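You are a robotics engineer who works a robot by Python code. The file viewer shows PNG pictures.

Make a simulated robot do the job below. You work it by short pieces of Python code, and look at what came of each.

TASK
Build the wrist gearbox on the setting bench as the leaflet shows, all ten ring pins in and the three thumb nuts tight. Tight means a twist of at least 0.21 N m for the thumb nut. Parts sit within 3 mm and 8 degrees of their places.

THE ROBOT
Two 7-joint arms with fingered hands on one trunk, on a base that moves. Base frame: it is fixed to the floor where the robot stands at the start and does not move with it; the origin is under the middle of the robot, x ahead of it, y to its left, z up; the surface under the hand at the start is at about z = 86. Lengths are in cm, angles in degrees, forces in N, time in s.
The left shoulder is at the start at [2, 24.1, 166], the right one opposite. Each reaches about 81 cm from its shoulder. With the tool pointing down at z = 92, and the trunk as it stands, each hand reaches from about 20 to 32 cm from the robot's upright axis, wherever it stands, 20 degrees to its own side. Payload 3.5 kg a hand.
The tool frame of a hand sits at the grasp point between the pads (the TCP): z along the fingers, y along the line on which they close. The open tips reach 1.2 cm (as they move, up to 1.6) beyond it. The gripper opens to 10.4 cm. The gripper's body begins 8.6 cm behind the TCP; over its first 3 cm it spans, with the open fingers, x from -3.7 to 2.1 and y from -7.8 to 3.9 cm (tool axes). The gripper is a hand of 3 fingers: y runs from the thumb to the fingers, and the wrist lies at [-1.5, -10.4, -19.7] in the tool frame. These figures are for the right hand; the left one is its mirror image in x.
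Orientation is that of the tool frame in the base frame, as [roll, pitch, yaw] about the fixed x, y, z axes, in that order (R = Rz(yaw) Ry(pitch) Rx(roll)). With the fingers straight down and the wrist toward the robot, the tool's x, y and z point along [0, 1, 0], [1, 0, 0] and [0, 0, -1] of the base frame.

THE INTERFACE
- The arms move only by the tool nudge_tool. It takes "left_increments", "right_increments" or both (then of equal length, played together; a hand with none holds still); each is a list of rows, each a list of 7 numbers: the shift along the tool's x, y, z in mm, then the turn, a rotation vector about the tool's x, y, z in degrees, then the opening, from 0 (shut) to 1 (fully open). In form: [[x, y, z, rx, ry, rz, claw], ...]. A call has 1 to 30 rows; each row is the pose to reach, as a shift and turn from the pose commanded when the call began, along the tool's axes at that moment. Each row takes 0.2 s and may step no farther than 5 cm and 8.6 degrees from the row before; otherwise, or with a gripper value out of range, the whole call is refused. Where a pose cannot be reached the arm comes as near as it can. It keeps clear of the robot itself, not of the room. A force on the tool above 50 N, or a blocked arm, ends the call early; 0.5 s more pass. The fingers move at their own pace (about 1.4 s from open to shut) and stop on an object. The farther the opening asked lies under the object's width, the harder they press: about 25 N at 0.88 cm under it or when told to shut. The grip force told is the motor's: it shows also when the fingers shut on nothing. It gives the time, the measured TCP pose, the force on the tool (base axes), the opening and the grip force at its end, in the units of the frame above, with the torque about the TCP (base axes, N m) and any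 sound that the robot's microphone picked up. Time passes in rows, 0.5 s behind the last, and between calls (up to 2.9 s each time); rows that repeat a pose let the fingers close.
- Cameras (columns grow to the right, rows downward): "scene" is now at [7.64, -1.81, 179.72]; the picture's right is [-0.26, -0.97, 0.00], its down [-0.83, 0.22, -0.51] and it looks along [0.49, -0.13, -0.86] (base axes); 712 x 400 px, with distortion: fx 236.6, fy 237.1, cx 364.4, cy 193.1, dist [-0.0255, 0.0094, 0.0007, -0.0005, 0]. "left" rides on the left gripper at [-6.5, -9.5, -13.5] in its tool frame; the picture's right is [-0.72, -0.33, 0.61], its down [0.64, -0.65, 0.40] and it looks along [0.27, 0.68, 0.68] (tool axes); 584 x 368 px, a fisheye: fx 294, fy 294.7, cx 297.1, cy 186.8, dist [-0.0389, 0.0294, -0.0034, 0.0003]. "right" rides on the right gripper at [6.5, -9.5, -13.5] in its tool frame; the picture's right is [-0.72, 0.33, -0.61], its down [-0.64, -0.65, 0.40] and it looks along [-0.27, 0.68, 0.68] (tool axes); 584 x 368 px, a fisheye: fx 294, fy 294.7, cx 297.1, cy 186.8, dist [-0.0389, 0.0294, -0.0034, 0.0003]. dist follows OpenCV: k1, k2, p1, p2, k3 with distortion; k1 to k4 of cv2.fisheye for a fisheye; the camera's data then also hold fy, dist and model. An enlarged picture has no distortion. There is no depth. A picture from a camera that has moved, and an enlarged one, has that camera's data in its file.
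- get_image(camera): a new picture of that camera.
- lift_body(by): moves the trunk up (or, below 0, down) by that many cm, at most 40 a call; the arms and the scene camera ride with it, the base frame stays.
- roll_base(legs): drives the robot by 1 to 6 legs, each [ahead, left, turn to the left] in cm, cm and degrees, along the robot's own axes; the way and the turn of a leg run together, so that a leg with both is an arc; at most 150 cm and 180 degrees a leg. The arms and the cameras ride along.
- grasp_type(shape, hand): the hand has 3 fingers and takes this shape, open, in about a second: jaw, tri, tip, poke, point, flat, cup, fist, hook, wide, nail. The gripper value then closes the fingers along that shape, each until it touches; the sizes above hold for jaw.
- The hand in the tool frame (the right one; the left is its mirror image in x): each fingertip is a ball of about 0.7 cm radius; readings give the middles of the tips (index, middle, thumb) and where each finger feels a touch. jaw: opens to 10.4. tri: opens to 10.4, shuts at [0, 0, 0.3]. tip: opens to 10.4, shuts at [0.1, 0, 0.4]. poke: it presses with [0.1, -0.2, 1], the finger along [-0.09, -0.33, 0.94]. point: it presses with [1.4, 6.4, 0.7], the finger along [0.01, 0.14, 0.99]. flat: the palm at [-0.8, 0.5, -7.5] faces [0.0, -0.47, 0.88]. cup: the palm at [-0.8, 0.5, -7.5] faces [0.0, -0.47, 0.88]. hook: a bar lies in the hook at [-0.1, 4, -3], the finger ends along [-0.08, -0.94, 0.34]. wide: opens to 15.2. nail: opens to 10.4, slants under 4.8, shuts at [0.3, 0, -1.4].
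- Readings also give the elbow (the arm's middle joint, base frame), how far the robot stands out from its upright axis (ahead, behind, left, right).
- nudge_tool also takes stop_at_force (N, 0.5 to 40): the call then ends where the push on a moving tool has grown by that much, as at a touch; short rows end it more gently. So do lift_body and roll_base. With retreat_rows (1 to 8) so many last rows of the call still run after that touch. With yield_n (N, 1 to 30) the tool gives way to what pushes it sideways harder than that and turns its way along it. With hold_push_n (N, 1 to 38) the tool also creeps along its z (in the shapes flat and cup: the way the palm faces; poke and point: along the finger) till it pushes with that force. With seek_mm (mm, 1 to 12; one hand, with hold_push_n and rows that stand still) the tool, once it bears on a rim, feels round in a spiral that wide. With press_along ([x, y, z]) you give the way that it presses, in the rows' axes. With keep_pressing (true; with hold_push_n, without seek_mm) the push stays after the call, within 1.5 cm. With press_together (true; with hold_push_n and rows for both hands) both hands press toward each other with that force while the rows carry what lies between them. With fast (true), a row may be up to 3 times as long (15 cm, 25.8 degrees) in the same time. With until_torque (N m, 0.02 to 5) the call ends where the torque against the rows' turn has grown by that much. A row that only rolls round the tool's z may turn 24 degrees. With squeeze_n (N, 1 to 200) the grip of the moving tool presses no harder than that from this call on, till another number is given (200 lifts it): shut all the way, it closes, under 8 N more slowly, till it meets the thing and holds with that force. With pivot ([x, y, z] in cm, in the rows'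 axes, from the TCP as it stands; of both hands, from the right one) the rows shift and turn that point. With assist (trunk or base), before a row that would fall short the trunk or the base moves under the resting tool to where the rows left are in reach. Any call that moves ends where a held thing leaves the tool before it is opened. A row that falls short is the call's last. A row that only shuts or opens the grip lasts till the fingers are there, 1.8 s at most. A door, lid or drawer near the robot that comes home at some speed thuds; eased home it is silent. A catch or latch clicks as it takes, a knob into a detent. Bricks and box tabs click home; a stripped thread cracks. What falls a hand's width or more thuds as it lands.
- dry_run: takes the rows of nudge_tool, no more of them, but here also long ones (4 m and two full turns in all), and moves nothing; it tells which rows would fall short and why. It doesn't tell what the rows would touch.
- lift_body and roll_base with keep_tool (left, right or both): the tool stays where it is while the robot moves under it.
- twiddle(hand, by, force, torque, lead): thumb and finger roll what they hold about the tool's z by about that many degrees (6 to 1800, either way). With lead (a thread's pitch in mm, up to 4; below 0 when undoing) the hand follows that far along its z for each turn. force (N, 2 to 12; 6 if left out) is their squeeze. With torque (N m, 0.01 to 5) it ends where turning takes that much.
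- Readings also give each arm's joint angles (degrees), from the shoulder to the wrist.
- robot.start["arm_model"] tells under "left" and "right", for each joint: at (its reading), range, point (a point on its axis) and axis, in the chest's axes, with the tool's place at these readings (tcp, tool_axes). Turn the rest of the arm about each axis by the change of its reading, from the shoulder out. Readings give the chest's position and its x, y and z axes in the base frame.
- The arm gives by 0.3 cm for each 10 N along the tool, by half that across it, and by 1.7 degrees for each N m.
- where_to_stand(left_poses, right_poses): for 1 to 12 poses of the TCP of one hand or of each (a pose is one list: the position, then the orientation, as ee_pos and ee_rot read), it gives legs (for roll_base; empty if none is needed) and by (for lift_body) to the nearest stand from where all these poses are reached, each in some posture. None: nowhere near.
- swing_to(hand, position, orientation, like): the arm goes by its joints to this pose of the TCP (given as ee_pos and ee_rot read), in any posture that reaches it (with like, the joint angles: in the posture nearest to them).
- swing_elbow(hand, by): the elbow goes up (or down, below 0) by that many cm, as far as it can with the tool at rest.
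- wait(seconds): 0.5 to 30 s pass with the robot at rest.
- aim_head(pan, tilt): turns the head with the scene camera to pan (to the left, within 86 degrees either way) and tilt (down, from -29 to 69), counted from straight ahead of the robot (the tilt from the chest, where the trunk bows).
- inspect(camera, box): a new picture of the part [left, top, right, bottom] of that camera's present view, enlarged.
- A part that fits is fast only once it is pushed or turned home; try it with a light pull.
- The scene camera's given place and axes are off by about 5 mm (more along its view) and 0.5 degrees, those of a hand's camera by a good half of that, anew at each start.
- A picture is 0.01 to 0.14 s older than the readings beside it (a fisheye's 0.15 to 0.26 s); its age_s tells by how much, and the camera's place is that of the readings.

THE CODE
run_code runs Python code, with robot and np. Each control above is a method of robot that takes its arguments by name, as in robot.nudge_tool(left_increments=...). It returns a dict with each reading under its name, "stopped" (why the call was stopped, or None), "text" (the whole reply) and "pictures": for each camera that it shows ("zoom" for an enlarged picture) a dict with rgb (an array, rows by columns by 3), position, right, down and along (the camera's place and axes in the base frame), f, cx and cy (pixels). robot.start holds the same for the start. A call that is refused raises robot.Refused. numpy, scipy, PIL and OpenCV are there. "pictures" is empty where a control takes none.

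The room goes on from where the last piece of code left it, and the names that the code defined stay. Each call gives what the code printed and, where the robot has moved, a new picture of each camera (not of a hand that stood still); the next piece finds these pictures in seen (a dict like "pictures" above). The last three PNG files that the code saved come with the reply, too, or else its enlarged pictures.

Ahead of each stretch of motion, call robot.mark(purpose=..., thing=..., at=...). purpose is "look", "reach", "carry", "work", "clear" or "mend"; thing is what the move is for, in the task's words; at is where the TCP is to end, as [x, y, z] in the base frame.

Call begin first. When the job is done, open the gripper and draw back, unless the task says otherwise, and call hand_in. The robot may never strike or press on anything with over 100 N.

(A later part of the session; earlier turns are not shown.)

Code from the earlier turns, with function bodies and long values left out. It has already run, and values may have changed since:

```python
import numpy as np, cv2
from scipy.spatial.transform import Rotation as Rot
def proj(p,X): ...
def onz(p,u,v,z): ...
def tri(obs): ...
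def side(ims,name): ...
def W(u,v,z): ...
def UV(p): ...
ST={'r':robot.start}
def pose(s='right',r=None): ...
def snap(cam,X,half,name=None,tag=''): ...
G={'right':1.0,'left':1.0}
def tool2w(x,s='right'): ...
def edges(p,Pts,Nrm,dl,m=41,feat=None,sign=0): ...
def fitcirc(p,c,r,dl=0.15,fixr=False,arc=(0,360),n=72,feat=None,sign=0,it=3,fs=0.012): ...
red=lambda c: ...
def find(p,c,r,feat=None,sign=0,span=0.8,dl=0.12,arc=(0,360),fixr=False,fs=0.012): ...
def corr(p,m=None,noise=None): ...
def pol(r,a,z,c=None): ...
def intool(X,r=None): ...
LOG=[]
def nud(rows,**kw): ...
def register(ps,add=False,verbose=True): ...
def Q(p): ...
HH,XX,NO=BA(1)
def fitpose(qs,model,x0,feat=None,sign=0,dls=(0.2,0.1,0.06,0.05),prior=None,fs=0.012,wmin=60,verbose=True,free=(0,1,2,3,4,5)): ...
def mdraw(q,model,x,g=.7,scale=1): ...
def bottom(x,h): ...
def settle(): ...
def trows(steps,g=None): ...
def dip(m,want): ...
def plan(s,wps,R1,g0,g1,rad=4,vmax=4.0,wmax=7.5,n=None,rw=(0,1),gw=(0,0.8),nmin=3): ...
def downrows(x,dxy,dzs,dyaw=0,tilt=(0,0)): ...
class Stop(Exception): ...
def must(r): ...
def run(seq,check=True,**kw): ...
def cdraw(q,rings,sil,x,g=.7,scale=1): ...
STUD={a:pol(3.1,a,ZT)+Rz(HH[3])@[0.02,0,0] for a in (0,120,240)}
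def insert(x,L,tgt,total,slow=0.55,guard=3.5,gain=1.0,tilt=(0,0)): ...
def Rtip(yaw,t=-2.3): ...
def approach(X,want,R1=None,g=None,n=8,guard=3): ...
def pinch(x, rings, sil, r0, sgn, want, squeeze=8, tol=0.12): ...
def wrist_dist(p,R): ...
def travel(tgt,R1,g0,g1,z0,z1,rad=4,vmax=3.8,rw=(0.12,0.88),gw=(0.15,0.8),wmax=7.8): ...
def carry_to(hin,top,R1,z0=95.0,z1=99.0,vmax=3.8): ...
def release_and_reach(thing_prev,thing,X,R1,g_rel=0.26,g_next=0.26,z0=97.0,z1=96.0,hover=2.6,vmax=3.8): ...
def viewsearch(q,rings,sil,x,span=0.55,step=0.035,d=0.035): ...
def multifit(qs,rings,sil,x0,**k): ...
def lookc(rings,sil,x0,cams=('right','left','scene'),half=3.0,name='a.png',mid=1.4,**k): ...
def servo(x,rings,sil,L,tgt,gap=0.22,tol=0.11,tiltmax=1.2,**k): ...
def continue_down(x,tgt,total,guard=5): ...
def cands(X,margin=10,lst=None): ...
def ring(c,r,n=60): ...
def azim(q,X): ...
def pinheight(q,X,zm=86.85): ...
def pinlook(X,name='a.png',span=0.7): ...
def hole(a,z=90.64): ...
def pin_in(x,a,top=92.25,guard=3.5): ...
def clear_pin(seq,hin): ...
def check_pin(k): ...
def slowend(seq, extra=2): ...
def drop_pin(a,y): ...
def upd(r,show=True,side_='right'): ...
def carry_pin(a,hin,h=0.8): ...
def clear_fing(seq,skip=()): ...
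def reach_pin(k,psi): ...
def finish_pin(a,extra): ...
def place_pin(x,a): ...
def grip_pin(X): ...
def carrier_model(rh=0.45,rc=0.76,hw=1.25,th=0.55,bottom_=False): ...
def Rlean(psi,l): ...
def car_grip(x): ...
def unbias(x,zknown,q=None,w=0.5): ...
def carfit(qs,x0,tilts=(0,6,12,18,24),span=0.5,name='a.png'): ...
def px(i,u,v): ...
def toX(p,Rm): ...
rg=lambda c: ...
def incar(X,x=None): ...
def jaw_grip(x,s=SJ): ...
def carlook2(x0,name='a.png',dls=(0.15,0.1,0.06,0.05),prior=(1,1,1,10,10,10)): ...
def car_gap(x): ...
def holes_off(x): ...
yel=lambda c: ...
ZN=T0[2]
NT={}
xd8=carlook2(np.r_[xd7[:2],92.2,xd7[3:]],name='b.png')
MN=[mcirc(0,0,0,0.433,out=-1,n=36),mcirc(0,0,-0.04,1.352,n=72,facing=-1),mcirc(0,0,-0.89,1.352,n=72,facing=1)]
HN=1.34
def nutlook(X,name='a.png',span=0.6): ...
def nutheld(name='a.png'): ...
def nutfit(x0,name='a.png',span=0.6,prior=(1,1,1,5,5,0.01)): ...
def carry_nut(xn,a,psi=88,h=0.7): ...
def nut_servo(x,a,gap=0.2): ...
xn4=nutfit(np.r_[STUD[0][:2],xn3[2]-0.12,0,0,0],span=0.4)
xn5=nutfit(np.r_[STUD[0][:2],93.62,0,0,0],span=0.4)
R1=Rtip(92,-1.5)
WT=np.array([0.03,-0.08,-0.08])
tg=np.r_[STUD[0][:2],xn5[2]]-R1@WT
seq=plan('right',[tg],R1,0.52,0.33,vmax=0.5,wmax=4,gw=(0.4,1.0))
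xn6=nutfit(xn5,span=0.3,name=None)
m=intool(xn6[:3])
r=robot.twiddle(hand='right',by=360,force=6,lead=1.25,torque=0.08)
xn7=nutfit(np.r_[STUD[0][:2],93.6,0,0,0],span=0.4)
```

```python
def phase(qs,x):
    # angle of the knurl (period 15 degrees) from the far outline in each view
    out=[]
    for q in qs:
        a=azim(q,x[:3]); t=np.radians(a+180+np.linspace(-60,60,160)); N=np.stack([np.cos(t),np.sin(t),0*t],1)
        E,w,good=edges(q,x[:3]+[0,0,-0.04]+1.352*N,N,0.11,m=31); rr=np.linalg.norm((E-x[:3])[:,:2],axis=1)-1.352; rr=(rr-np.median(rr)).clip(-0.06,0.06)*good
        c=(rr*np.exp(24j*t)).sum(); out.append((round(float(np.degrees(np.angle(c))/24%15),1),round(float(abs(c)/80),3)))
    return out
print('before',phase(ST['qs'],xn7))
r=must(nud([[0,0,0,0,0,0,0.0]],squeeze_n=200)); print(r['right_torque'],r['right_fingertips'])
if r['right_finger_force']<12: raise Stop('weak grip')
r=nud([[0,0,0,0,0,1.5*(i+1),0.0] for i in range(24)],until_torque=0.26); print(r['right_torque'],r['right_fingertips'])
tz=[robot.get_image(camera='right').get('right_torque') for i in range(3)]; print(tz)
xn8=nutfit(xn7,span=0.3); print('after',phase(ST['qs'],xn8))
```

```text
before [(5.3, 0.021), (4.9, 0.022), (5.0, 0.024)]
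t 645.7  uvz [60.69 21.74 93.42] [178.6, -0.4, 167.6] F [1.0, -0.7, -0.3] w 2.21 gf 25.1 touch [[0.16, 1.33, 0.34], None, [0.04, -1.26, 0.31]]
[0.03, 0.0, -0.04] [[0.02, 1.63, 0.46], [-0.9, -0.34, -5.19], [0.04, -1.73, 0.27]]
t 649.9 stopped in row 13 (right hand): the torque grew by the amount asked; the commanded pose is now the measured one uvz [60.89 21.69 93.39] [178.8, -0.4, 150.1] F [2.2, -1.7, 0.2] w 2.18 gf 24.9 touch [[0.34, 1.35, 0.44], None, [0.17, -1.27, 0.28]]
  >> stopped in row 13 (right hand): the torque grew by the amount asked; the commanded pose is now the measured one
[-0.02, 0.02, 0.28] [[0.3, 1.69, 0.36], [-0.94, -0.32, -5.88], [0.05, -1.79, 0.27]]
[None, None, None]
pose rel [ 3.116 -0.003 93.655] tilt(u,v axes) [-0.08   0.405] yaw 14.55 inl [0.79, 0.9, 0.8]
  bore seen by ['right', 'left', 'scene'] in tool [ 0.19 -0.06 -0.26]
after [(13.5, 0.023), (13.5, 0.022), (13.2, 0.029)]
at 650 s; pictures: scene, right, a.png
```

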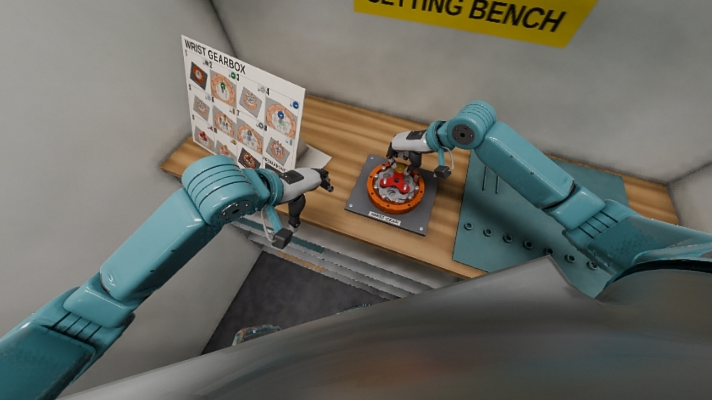

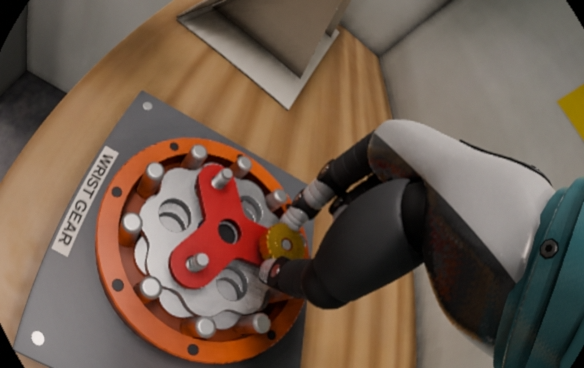

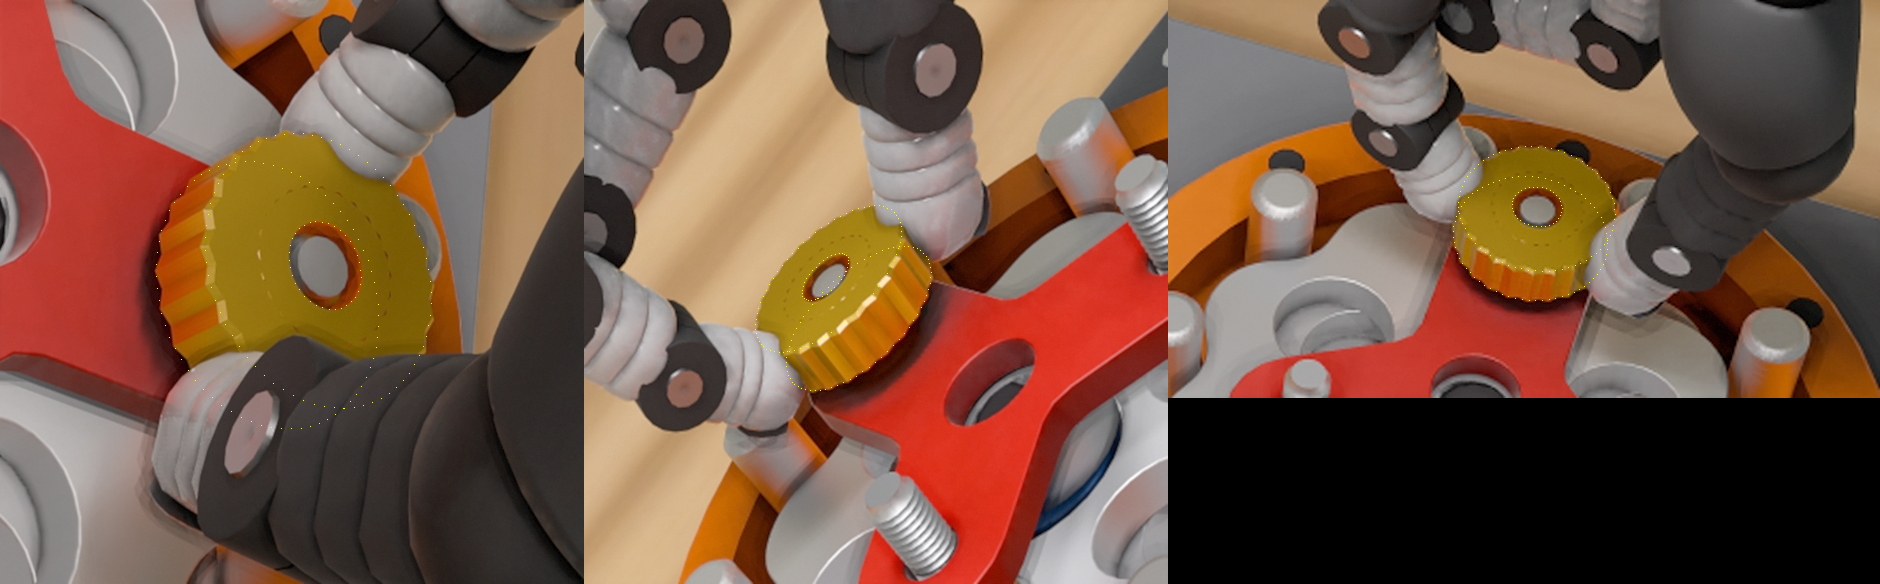

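```python
r=settle(); print('torque',r['right_torque'])
if r['right_torque'][2]<0.23: raise Stop('torque low')
TQ={0:r['right_torque'][2]}
robot.mark(purpose='clear',thing='thumb nut 1',at=list(pose()[0]+[0,0,4]))
r=nud([[0,0,0,0,0,0,0.36]])
xn9=nutfit(xn8,span=0.3,name=None); print('released',phase(ST['qs'],xn9))
def reach_nut(k,psi,n):
    R1=Rtip(psi,-1.0); robot.mark(purpose='reach',thing='thumb nut %d'%n,at=list(NT[k]))
    seq=travel(NT[k]+W(0.12,0.1,1.9),R1,G['right'],0.39,97.5,95.0,rad=3,vmax=3.6,rw=(0.12,0.85),gw=(0.3,0.8)); print(len(seq))
    must(run(slowend(seq,1) if len(seq)<30 else seq)); settle()
    return nutlook(NT[k],name='b.png')
def nutlook(X,name='a.png',span=0.7):
    q=corr(snap('right',np.array(X)-[0,0,0.5],2.8)); f=find(q,np.r_[X[:2],ZN],0.433,red,1,span,dl=0.08)
    x=fitpose([q],MN,np.r_[f['c'],0,0,0],prior=(1,1,0.3,0.3,0.3,0.01),dls=(0.1,0.08,0.08),verbose=False,fs=0.02)
    v=x[:3]-q['position']; z=0.5*ZN+0.5*(x[2]-0.08); y=q['position']+v*(z-q['position'][2])/v[2]; ST['f_inl']=f['inl']
    print('  nut uv',UV(y),'mono z %.2f'%x[2],'inl %.2f r %.3f'%(f['inl'],f['r']),'in tool',intool(y))
    if name: mdraw(q,MN,x).save(name)
    return y
X=reach_nut('n1',30,2)
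```

```text
torque [-0.01, 0.02, 0.27]
t 651.7  uvz [60.84 21.71 93.38] [178.6, -0.3, 149.5] F [0.7, 0.3, 0.1] w 4.01 gf 0.1 touch None
pose rel [ 3.118 -0.005 93.663] tilt(u,v axes) [-0.315  0.561] yaw 14.55 inl [0.93, 0.99, 0.86]
  bore seen by ['right', 'left', 'scene'] in tool [ 0.13 -0.07 -0.28]
released [(10.0, 0.02), (10.2, 0.022), (10.6, 0.024)]
24
t 657.0  uvz [ 69.45 -34.03  90.32] [179.2, 0.3, 105.6] F [0.1, -0.5, 0.2] w 4.1 gf 0.0 touch None
  nut uv [ 69.212 -34.118  87.806] mono z 87.50 inl 0.71 r 0.435 in tool [ 0.044 -0.268  2.5  ]
at 658 s; pictures: scene, right, b.png
```

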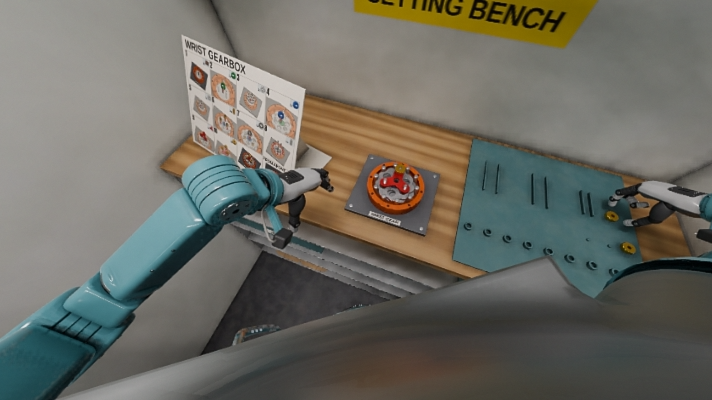

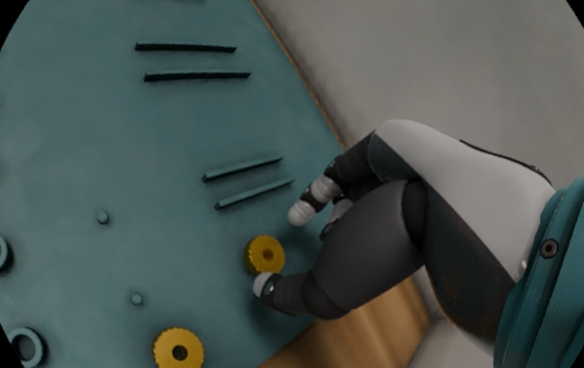

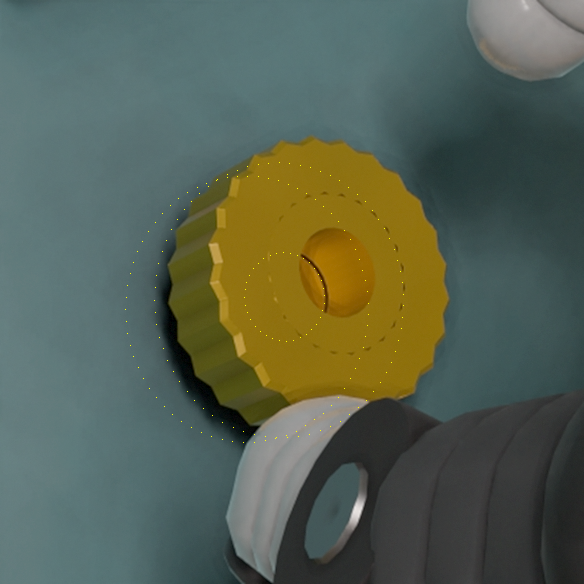

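```python
def nutlook(X,name='a.png',span=0.6):
    q=corr(snap('right',np.array(X)-[0,0,0.5],2.8)); c=viewsearch(q,MN,None,np.r_[X[:2],ZN+0.1,0,0,0],span=span,d=0.06)[0]
    c=onz(q,*proj(q,c)[0],ZN+0.1)
    x=fitpose([q],MN,np.r_[c,0,0,0],prior=(1,1,0.3,0.3,0.3,0.01),dls=(0.12,0.08,0.08),verbose=False,fs=0.02)
    f=fitcirc(q,x[:3],0.433,dl=0.05); ST['f_inl']=f['inl'] if np.linalg.norm(f['c']-x[:3])<0.05 else 0
    v=x[:3]-q['position']; z=0.5*ZN+0.5*(x[2]-0.08); y=q['position']+v*(z-q['position'][2])/v[2]
    print('  nut uv',UV(y),'mono z %.2f'%x[2],'inl %.2f r %.3f'%(ST['f_inl'],f['r']),'in tool',intool(y))
    if name: mdraw(q,MN,x).save(name)
    if ST['f_inl']<0.6 or abs(x[2]-ZN-0.08)>0.35: raise Stop('nut fit')
    return y
def grip_nut(X):
    p0,R0_=pose(); tg=X-R0_@np.array([0.02,-0.08,-0.08]); seq=[]
    for i,fz in enumerate([0.03,0.14,0.32,0.54,0.74,0.88,0.96,1.0]):
        fl=min(1,(i+1)/2); seq.append((np.r_[p0[:2]+(tg-p0)[:2]*fl,p0[2]+(tg-p0)[2]*fz],R0_,0.39))
    r=run(seq,stop_at_force=3); settle()
    X=nutlook(X,name='b.png'); m=intool(X); t=ST['r'].get('right_touch')
    d=np.array([m[0]-0.02 if abs(m[0]-0.02)>0.2 else 0,m[1]+0.08 if abs(m[1]+0.08)>0.3 else 0,m[2]+0.03 if (m[2]>0.06 and not t) else 0])
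    if d.any():
        nud(trows([d*0.6,d]),stop_at_force=3); settle(); X=nutlook(X,name='b.png'); m=intool(X); t=ST['r'].get('right_touch')
    if abs(m[0])>0.25 or abs(m[1]+0.08)>0.4 or (m[2]>0.1 and not t): raise Stop('not centred')
    r=must(nud([[0,0,0,0,0,0,0.0]],squeeze_n=8)); t=r.get('right_touch')
    if not(r['right_finger_force']>6 and t and t[0] and t[2]): raise Stop('no grip')
    return t
X=nutlook(NT['n1'],name='b.png'); t=grip_nut(X)
robot.mark(purpose='carry',thing='thumb nut 2',at=list(STUD[120]+[0,0,0.4]))
def carry_nut(t,a,psi=92,h=0.8):
    hin=np.array([0.05,-0.15,-0.15]); R1=Rtip(psi,-1.3); top=STUD[a]+[0,0,h+HN]
    seq=travel(top-R1@hin,R1,0,0,93.5,98.2,rad=2.6,vmax=3.6,rw=(0.1,0.85)); print(len(seq))
    must(run(slowend(seq,1) if len(seq)<30 else seq)); settle()
    x=nutfit(np.r_[tool2w(hin),0,0,0]); print('  hub-stud',np.round(UV(bottom(x,HN)-STUD[a]),2)); return x
def nutfit(x0,name='a.png',span=0.5,prior=(1,1,1,5,5,0.01)):
    qs=[]
    for c in ('right','left','scene'):
        register(snap(c,pol(0,0,HH[2]),8.5),verbose=False); qs.append(Q(snap(c,x0[:3]-[0,0,0.8],2.8)))
    o=[(q,*proj(q,viewsearch(q,MN,None,x0,span=span,d=0.06)[0])[0]) for q in qs]
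    cs_=[tri(o)]+[tri([o[i],o[j]]) for i,j in ((0,1),(0,2),(1,2))]
    c=cs_[0][0] if cs_[0][1].max()<0.08 else min(cs_[1:],key=lambda a:a[1].max()+0.1*np.linalg.norm(a[0]-x0[:3]))[0]
    x=fitpose(qs,MN,np.r_[c,x0[3:]],prior=prior,dls=(0.15,0.1,0.08,0.08),fs=0.02); ST['qs']=qs
    print('  views agree',cs_[0][1],'in tool',np.round(intool(x[:3]),2))
    if name: side([mdraw(q,MN,x) for q in qs],name)
    return x
xn1=carry_nut(t,120)
```

```text
nut uv [ 69.569 -34.139  88.262] mono z 88.41 inl 1.00 r 0.439 in tool [-0.156  0.036  2.05 ]
t 659.5  uvz [ 69.58 -34.16  88.13] [179.2, 0.2, 105.6] F [0.6, 1.0, 0.2] w 4.1 gf 0.2 touch None
  nut uv [ 69.561 -34.137  88.242] mono z 88.37 inl 0.99 r 0.437 in tool [ 0.035 -0.009 -0.102]
t 661.7  uvz [ 69.59 -34.17  88.13] [179.2, 0.3, 105.6] F [0.4, 0.2, -0.9] w 2.45 gf 8.4 touch [[0.05, 1.28, 0.37], None, [-0.07, -1.35, 0.23]]
25
t 667.1  uvz [56.22 24.65 95.86] [178.5, -0.2, 167.3] F [0.3, -0.7, -0.2] w 2.39 gf 7.9 touch [[0.04, 1.22, 0.39], None, [-0.15, -1.36, 0.32]]
pose rel [-1.411  2.802 95.955] tilt(u,v axes) [-0.421 -0.844] yaw 14.55 inl [0.82, 0.94, 0.93]
  views agree [0.01 0.01 0.02] in tool [ 0.08 -0.16 -0.09]
  hub-stud [0.14 0.11 1.02]
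at 668 s; pictures: scene, right, b.png, a.png
```

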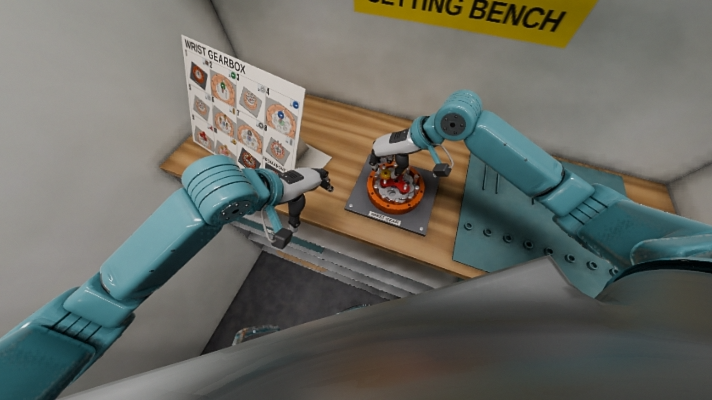

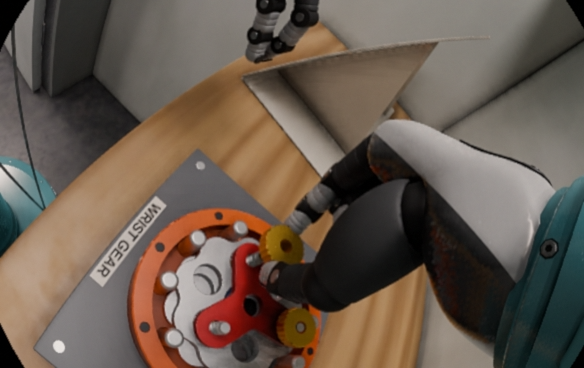

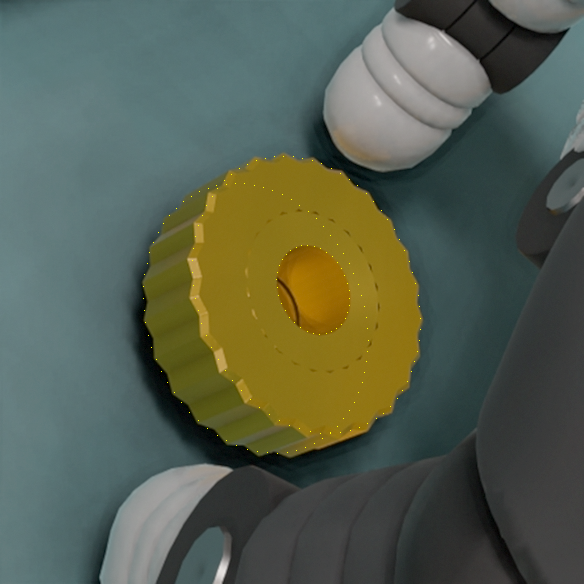

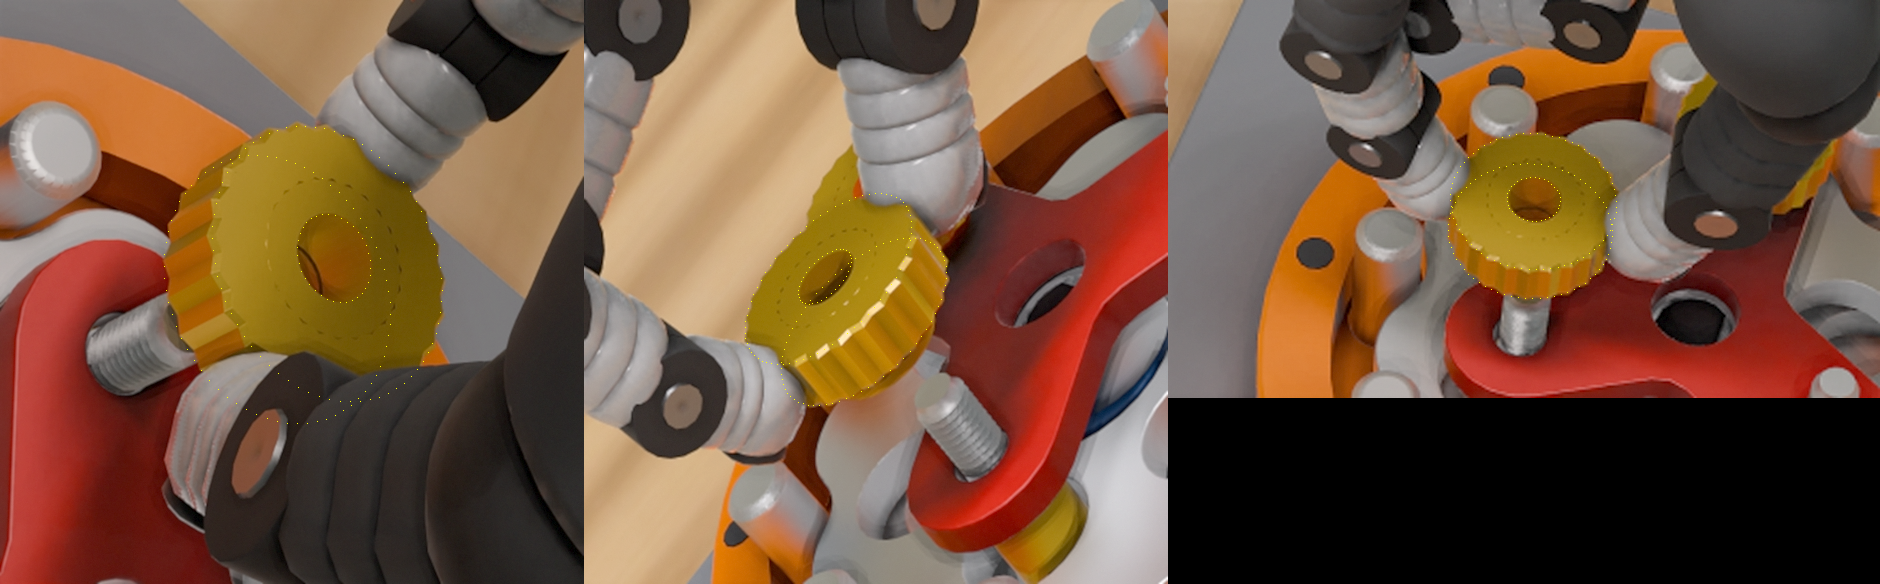

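```python
def start_nut(x,a):
    x=nut_servo(x,a,gap=0.25)
    total=x[2]-94.1; zs=list(np.r_[0.04,np.arange(0.13,total,0.12),total]); z0=pose()[0][2]
    r=nud(downrows(x,0.8*(STUD[a]-bottom(x,HN))[:2],zs),stop_at_force=3); settle()
    y=nutfit(np.r_[STUD[a][:2],x[2]-(z0-pose()[0][2]),0,0,0],span=0.3); print('  top %.2f'%y[2],'hub-stud',np.round(UV(bottom(y,HN)-STUD[a]),2),ST['r']['right_mean force'])
    return y
xn3=start_nut(xn1,120)
```

```text
t 668.8  uvz [56.24 24.5  95.17] [177.9, -0.9, 167.2] F [0.2, 1.3, 0.4] w 2.39 gf 8.4 touch [[0.05, 1.29, 0.44], None, [-0.13, -1.38, 0.29]]
pose rel [-1.459  2.698 95.231] tilt(u,v axes) [ 0.541 -0.035] yaw 14.55 inl [0.81, 0.93, 0.94]
  views agree [0.01 0.02 0.03] in tool [ 0.11 -0.11 -0.05]
  hub-stud [0.07 0.03 0.3 ]
t 671.7  uvz [56.15 24.37 94.13] [177.9, -0.9, 167.2] F [0.7, 0.3, 0.6] w 2.36 gf 7.8 touch [[0.12, 1.36, 0.33], None, [-0.13, -1.32, 0.35]]
pose rel [-1.535  2.687 94.158] tilt(u,v axes) [0.018 0.273] yaw 14.55 inl [0.82, 0.91, 0.9]
  views agree [0.02 0.02 0.03] in tool [ 0.13 -0.01 -0.03]
  top 94.16 hub-stud [-0.01  0.   -0.77] [0.64, -0.03, 0.55]
at 672 s; pictures: scene, right, a.png
```

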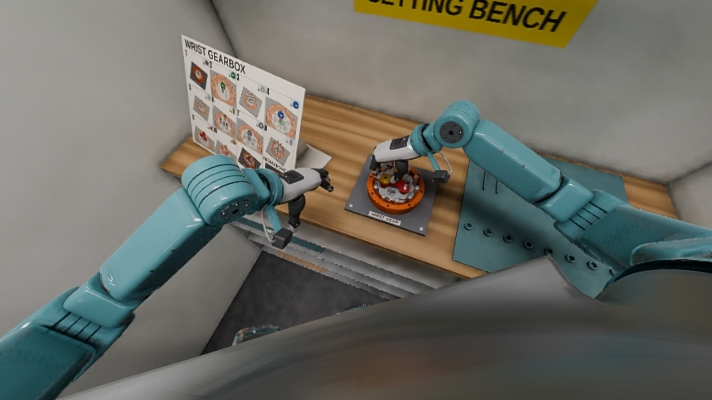

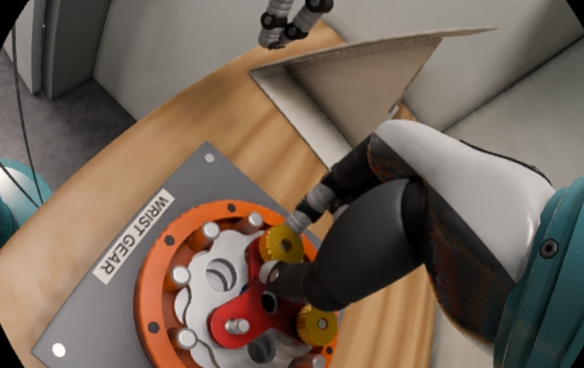

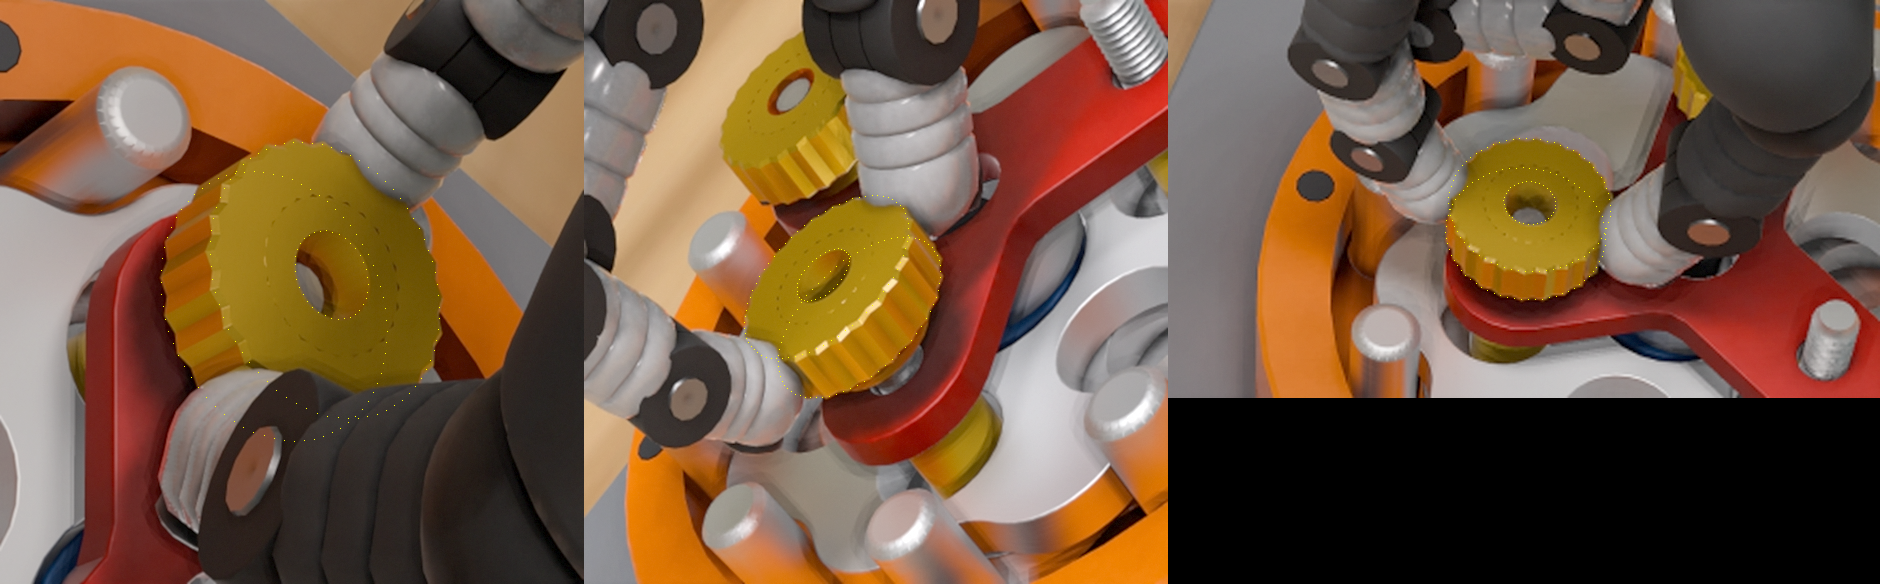

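```python
robot.mark(purpose='work',thing='thumb nut 2',at=list(STUD[120]+[0,0,0.05]))
def run_down(x,a,by=1500):
    r=robot.twiddle(hand='right',by=by,force=6,lead=1.5,torque=0.08); upd(r); G['right']=r['right_width']/10.4
    y=nutfit(np.r_[STUD[a][:2],max(93.67,x[2]-r['fingers rolled']/360*0.15),0,0,0],span=0.3); print('top %.3f'%y[2],'sank %.3f'%(x[2]-y[2]))
    return r,y
r,xn4=run_down(xn3,120)
```

```text
t 723.8 the twist at the wrist rose to the torque asked for uvz [56.17 24.48 93.65] [177.9, -0.9, 167.1] F [-0.6, 0.4, 0.9] w 3.16 gf 0.0 touch None
  >> fingers rolled: 1106.0
  >> strokes: 26
pose rel [-1.535  2.685 93.657] tilt(u,v axes) [0.174 0.65 ] yaw 14.55 inl [0.93, 0.95, 0.86]
  views agree [0.01 0.01 0.02] in tool [ 0.14 -0.12 -0.01]
top 93.657 sank 0.501
at 724 s; pictures: scene, right, a.png
```

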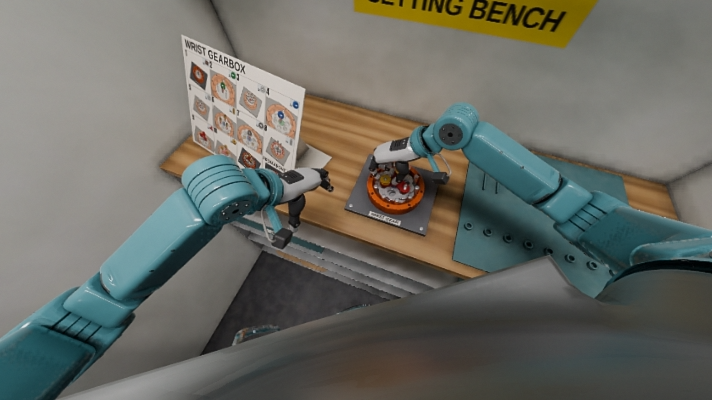

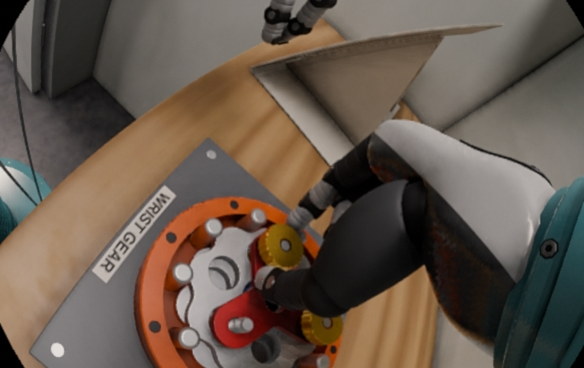

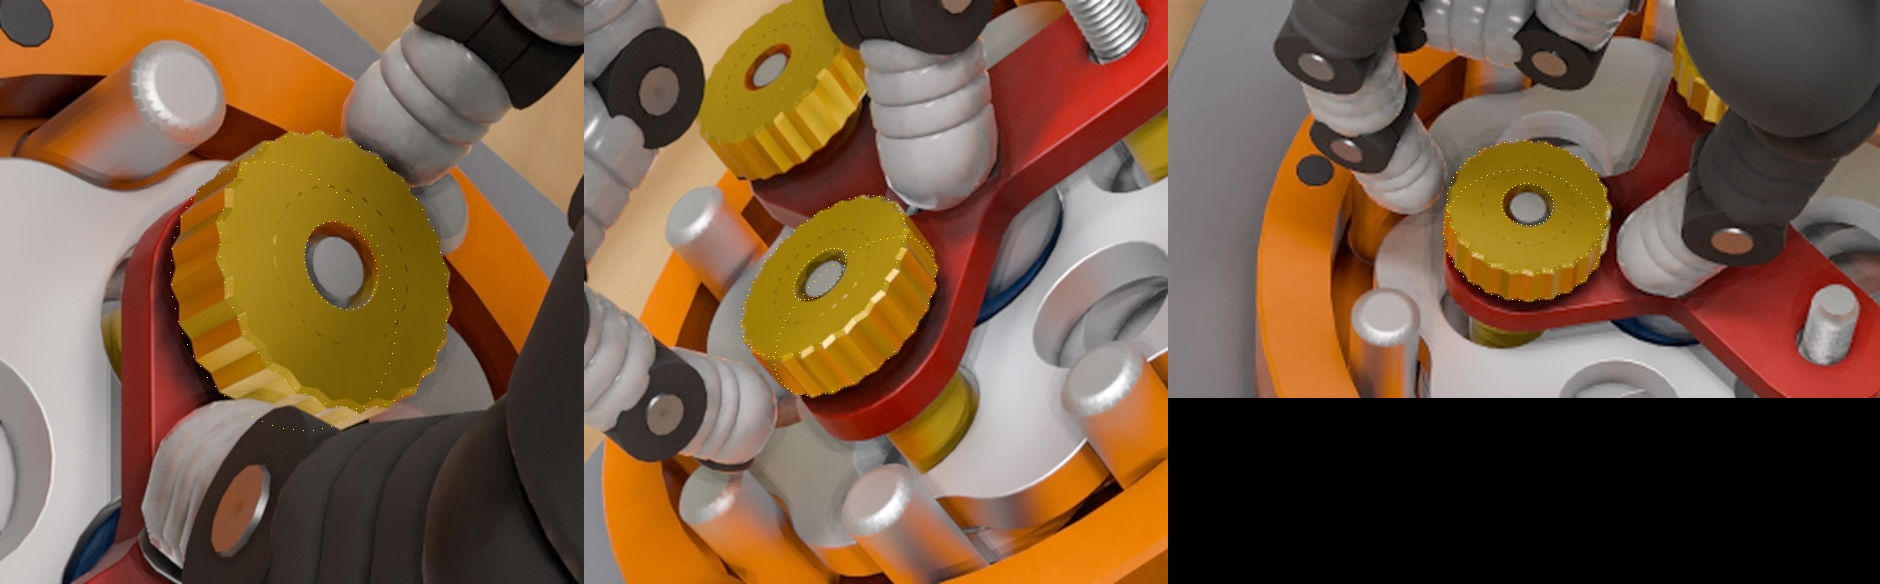

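```python
def tighten(x,a):
    print('before',phase(ST['qs'],x)); m=intool(x[:3]); d=np.clip(m-[0.0,-0.08,-0.1],-0.25,0.25)*[1,0.5,1]; g=G['right']
    rows=[[0,0,0,0,0,0,0.0]] if np.abs(d).max()<0.1 else [[*(10*d),0,0,0,0.0]]
    r=must(nud(rows,squeeze_n=200)); t0=r['right_torque'][2]
    if r['right_finger_force']<15: raise Stop('weak grip')
    r=nud([[0,0,0,0,0,1.8*(i+1),0.0] for i in range(28)],until_torque=0.26); t1=r['right_torque']
    r=settle(); print('torque',t0,t1,r['right_torque'],r['right_touch'])
    y=nutfit(x,span=0.3); print('after',phase(ST['qs'],y)); TQ[a]=0.5*(t1[2]+r['right_torque'][2])
    return y
xn5=tighten(xn4,120)
```

```text
before [(6.0, 0.02), (5.8, 0.023), (5.5, 0.016)]
t 724.5  uvz [55.98 24.44 93.49] [177.8, -0.9, 167.1] F [1.6, 1.1, -0.4] w 2.15 gf 25.1 touch [[-0.02, 1.42, 0.45], None, [0.15, -1.37, 0.31]]
t 731.1 stopped in row 17 (right hand): the torque grew by the amount asked; the commanded pose is now the measured one uvz [55.45 24.63 93.36] [178.6, -2.1, 140.7] F [-2.1, 2.2, 0.1] w 1.81 gf 25.3 touch [[-0.08, 1.26, 0.27], None, [-0.1, -1.35, 0.17]]
  >> stopped in row 17 (right hand): the torque grew by the amount asked; the commanded pose is now the measured one
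torque 0.01 [0.0, 0.03, 0.18] [0.01, -0.01, 0.16] [[-0.1, 1.19, 0.38], None, [-0.1, -1.3, 0.23]]
pose rel [-1.521  2.681 93.632] tilt(u,v axes) [-0.272  0.552] yaw 14.55 inl [0.84, 0.83, 0.86]
  views agree [0.01 0.01 0.02] in tool [-0.65  0.01 -0.3 ]
after [(10.8, 0.014), (8.1, 0.021), (9.6, 0.014)]
at 732 s; pictures: scene, right, a.png
```

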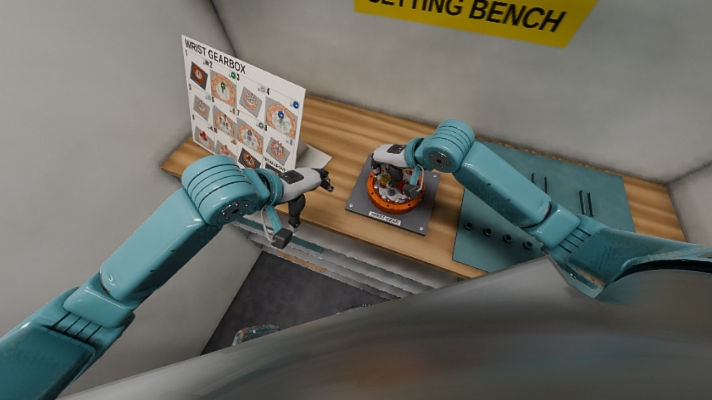

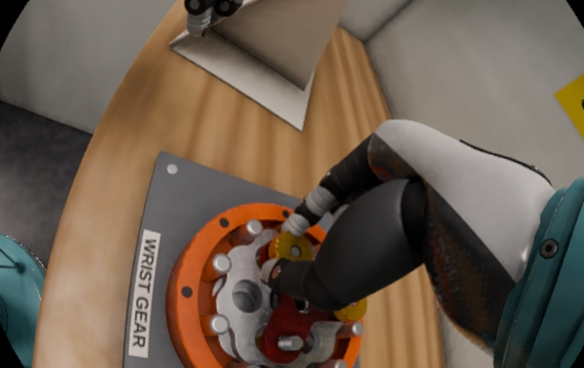

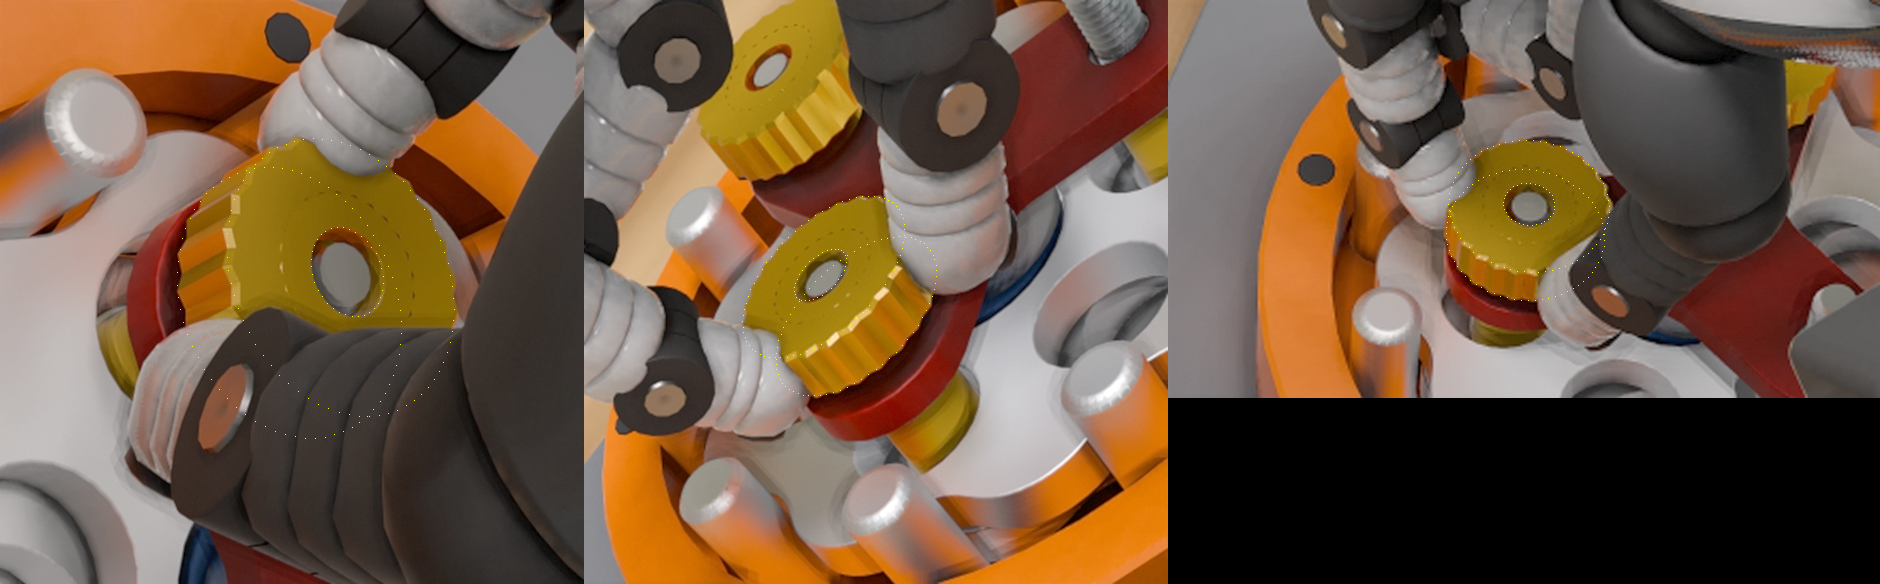

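```python
am=robot.start['arm_model']['right']
J=am['joints'] if isinstance(am,dict) and 'joints' in am else am
print([j['range'] for j in J] if isinstance(J,list) else J)
for a,rows,kw,r in LOG[-3:]: print(a['time'],a['right_joint angles'],'->',r['time'],r['right_joint angles'],np.round(UV(np.array(r['right_elbow'])),1))
for a,rows,kw,r in LOG:
    if kw.get('until_torque'): print(a['time'],a['right_joint angles'],'->',r['time'],r['right_joint angles'],np.round(UV(np.array(a['right_elbow'])),1),np.round(UV(np.array(r['right_elbow'])),1))
print([l for l in ST['r']['text'].split('\n') if 'allow' in l], [l for l in LOG[-1][3]['text'].split('\n') if 'allow' in l])
```

```text
{'at': [-34.21, 43.31, 9.11, 110.2, 34.76, -40.27, 11.49], 'range': [[-66.0, 170.0], [-23.0, 147.0], [-147.0, 147.0], [2.0, 144.0], [-164.0, 164.0], [-115.0, 115.0], [-172.0, 172.0]], 'point': [[2.0, -17.35, 0.0], [2.0, -24.05, 0.0], [-1.7, -30.26, -5.44], [-7.82, -45.07, -19.48], [0.54, -45.89, -23.61], [18.81, -43.45, -27.94], [22.12, -43.45, -32.34]], 'axis': [[0.0, -1.0, 0.0], [-0.8269, 0.0, 0.5623], [-0.4091, -0.686, -0.6017], [0.2499, -0.7185, 0.6491], [0.9649, 0.1287, -0.229], [0.1591, -0.98, 0.1197], [0.6011, 0.0, -0.7992]], 'slides': [False, False, False, False, False, False, False], 'tcp': [29.24, -41.94, -47.68], 'tool_axes': [[0.0, 1.0, 0.0], [1.0, 0.0, -0.0009], [-0.0009, 0.0, -1.0]]}
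669.3 [27.1, 40.5, -32.9, 112.1, 59.6, -68.3, -16.4] -> 671.7 [26.1, 40.2, -33.4, 111.2, 59.0, -66.9, -17.3] [ 49.2 -12.5 108.4]
723.8 [25.7, 40.1, -33.5, 110.6, 58.8, -66.2, -17.8] -> 724.5 [25.5, 40.1, -33.5, 110.7, 58.7, -66.1, -17.8] [ 49.  -12.8 108.4]
724.5 [25.5, 40.1, -33.5, 110.7, 58.7, -66.1, -17.8] -> 731.1 [18.3, 34.7, -30.9, 119.6, 32.7, -71.7, 13.9] [ 45.6 -12.4 105.6]
645.7 [26.2, 42.4, -28.9, 104.0, 65.6, -67.0, -27.5] -> 649.9 [21.1, 41.2, -26.7, 111.2, 49.4, -66.1, -5.0] [ 49.7 -13.8 109.2] [ 47.9 -14.2 108.2]
724.5 [25.5, 40.1, -33.5, 110.7, 58.7, -66.1, -17.8] -> 731.1 [18.3, 34.7, -30.9, 119.6, 32.7, -71.7, 13.9] [ 49.  -12.8 108.4] [ 45.6 -12.4 105.6]
[] ["right joints allow a turn about the tool's z of: [90.0, -200.0]"]
at 732 s; pictures: none, as the robot has not moved
```

```python
m=intool(xn5[:3]); d=m-[0.02,-0.08,-0.1]; p0,R0_=pose(); R1=Rtip(70,-1.5); tg=xn5[:3]-R1@np.array([0.02,-0.08,-0.1])
rv=Rot.from_matrix(R1@R0_.T).as_rotvec()
seq=[(p0,R0_,0.32)]+[(p0+(tg-p0)*f,Rot.from_rotvec(rv*f).as_matrix()@R0_,0.32) for f in (0.3,0.7,0.95,1.0)]
must(run(seq)); settle()
xn6=nutfit(xn5,span=0.3,name=None)
def tighten(x,a,step=1.0,tq=0.27):
    print('before',phase(ST['qs'],x)); m=intool(x[:3]); d=m-[0.02,-0.08,-0.1]; g=G['right']
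    if abs(d[0])>0.17 or abs(d[1])>0.3 or d[2]>0.2:
        d=d*[0.8,0.6,0.8]; must(nud(trows([d*0.6,d]))); settle(); x=nutfit(x,span=0.3,name=None); d=intool(x[:3])-[0.02,-0.08,-0.1]
        if abs(d[0])>0.22: raise Stop('not centred')
    r=must(nud([[0,0,0,0,0,0,0.0]],squeeze_n=200)); t0=r['right_torque'][2]
    if r['right_finger_force']<15: raise Stop('weak grip')
    r=nud([[0,0,0,0,0,step*(i+1),0.0] for i in range(30)],until_torque=tq); t1=r['right_torque']; print(r['right_joint angles'])
    r=settle(); print('torque',t0,t1,r['right_torque'],r['right_mean force'],r['right_touch'])
    y=nutfit(x,span=0.3); print('after',phase(ST['qs'],y))
    arm=(pose()[0]-y[:3])/100; TQ[a]=0.5*(t1[2]+r['right_torque'][2])+np.cross(arm,r['right_mean force'])[2]; print('about the stud',TQ[a])
    return y
xn7=tighten(xn6,120)
```

```text
t 733.7  uvz [56.27 24.45 93.53] [178.2, 0.2, 145.1] F [0.5, 0.3, -0.7] w 3.56 gf 0.0 touch None
pose rel [-1.528  2.682 93.653] tilt(u,v axes) [-0.018  0.651] yaw 14.55 inl [0.88, 0.91, 0.84]
  views agree [0.01 0.   0.02] in tool [ 0.18 -0.16 -0.13]
before [(9.0, 0.013), (9.0, 0.02), (9.8, 0.017)]
t 735.7  uvz [56.45 24.3  93.57] [178.2, 0.2, 145.1] F [1.7, -1.4, 0.5] w 2.25 gf 17.5 touch [[0.15, 1.17, 0.42], None, [0.2, -1.5, 0.28]]
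t 739.5 stopped in row 11 (right hand): the torque grew by the amount asked; the commanded pose is now the measured one uvz [56.56 24.26 93.57] [178.5, 0.0, 135.5] F [3.3, -4.5, 0.8] w 1.96 gf 24.9 touch [[0.14, 1.03, 0.37], None, [0.19, -1.44, 0.31]]
  >> stopped in row 11 (right hand): the torque grew by the amount asked; the commanded pose is now the measured one
[18.0, 33.6, -30.7, 120.3, 27.0, -74.2, 18.0]
torque -0.04 [-0.02, 0.01, 0.19] [-0.02, -0.02, 0.21] [2.86, -4.34, 0.31] [[0.2, 1.15, 0.28], None, [0.25, -1.52, 0.31]]
pose rel [-1.527  2.683 93.63 ] tilt(u,v axes) [-0.241  0.639] yaw 14.55 inl [0.87, 0.85, 0.78]
  views agree [0.01 0.01 0.02] in tool [ 0.51 -0.17 -0.06]
after [(6.1, 0.023), (5.7, 0.021), (5.5, 0.018)]
about the stud 0.1857555290048013
at 740 s; pictures: scene, right, a.png
```

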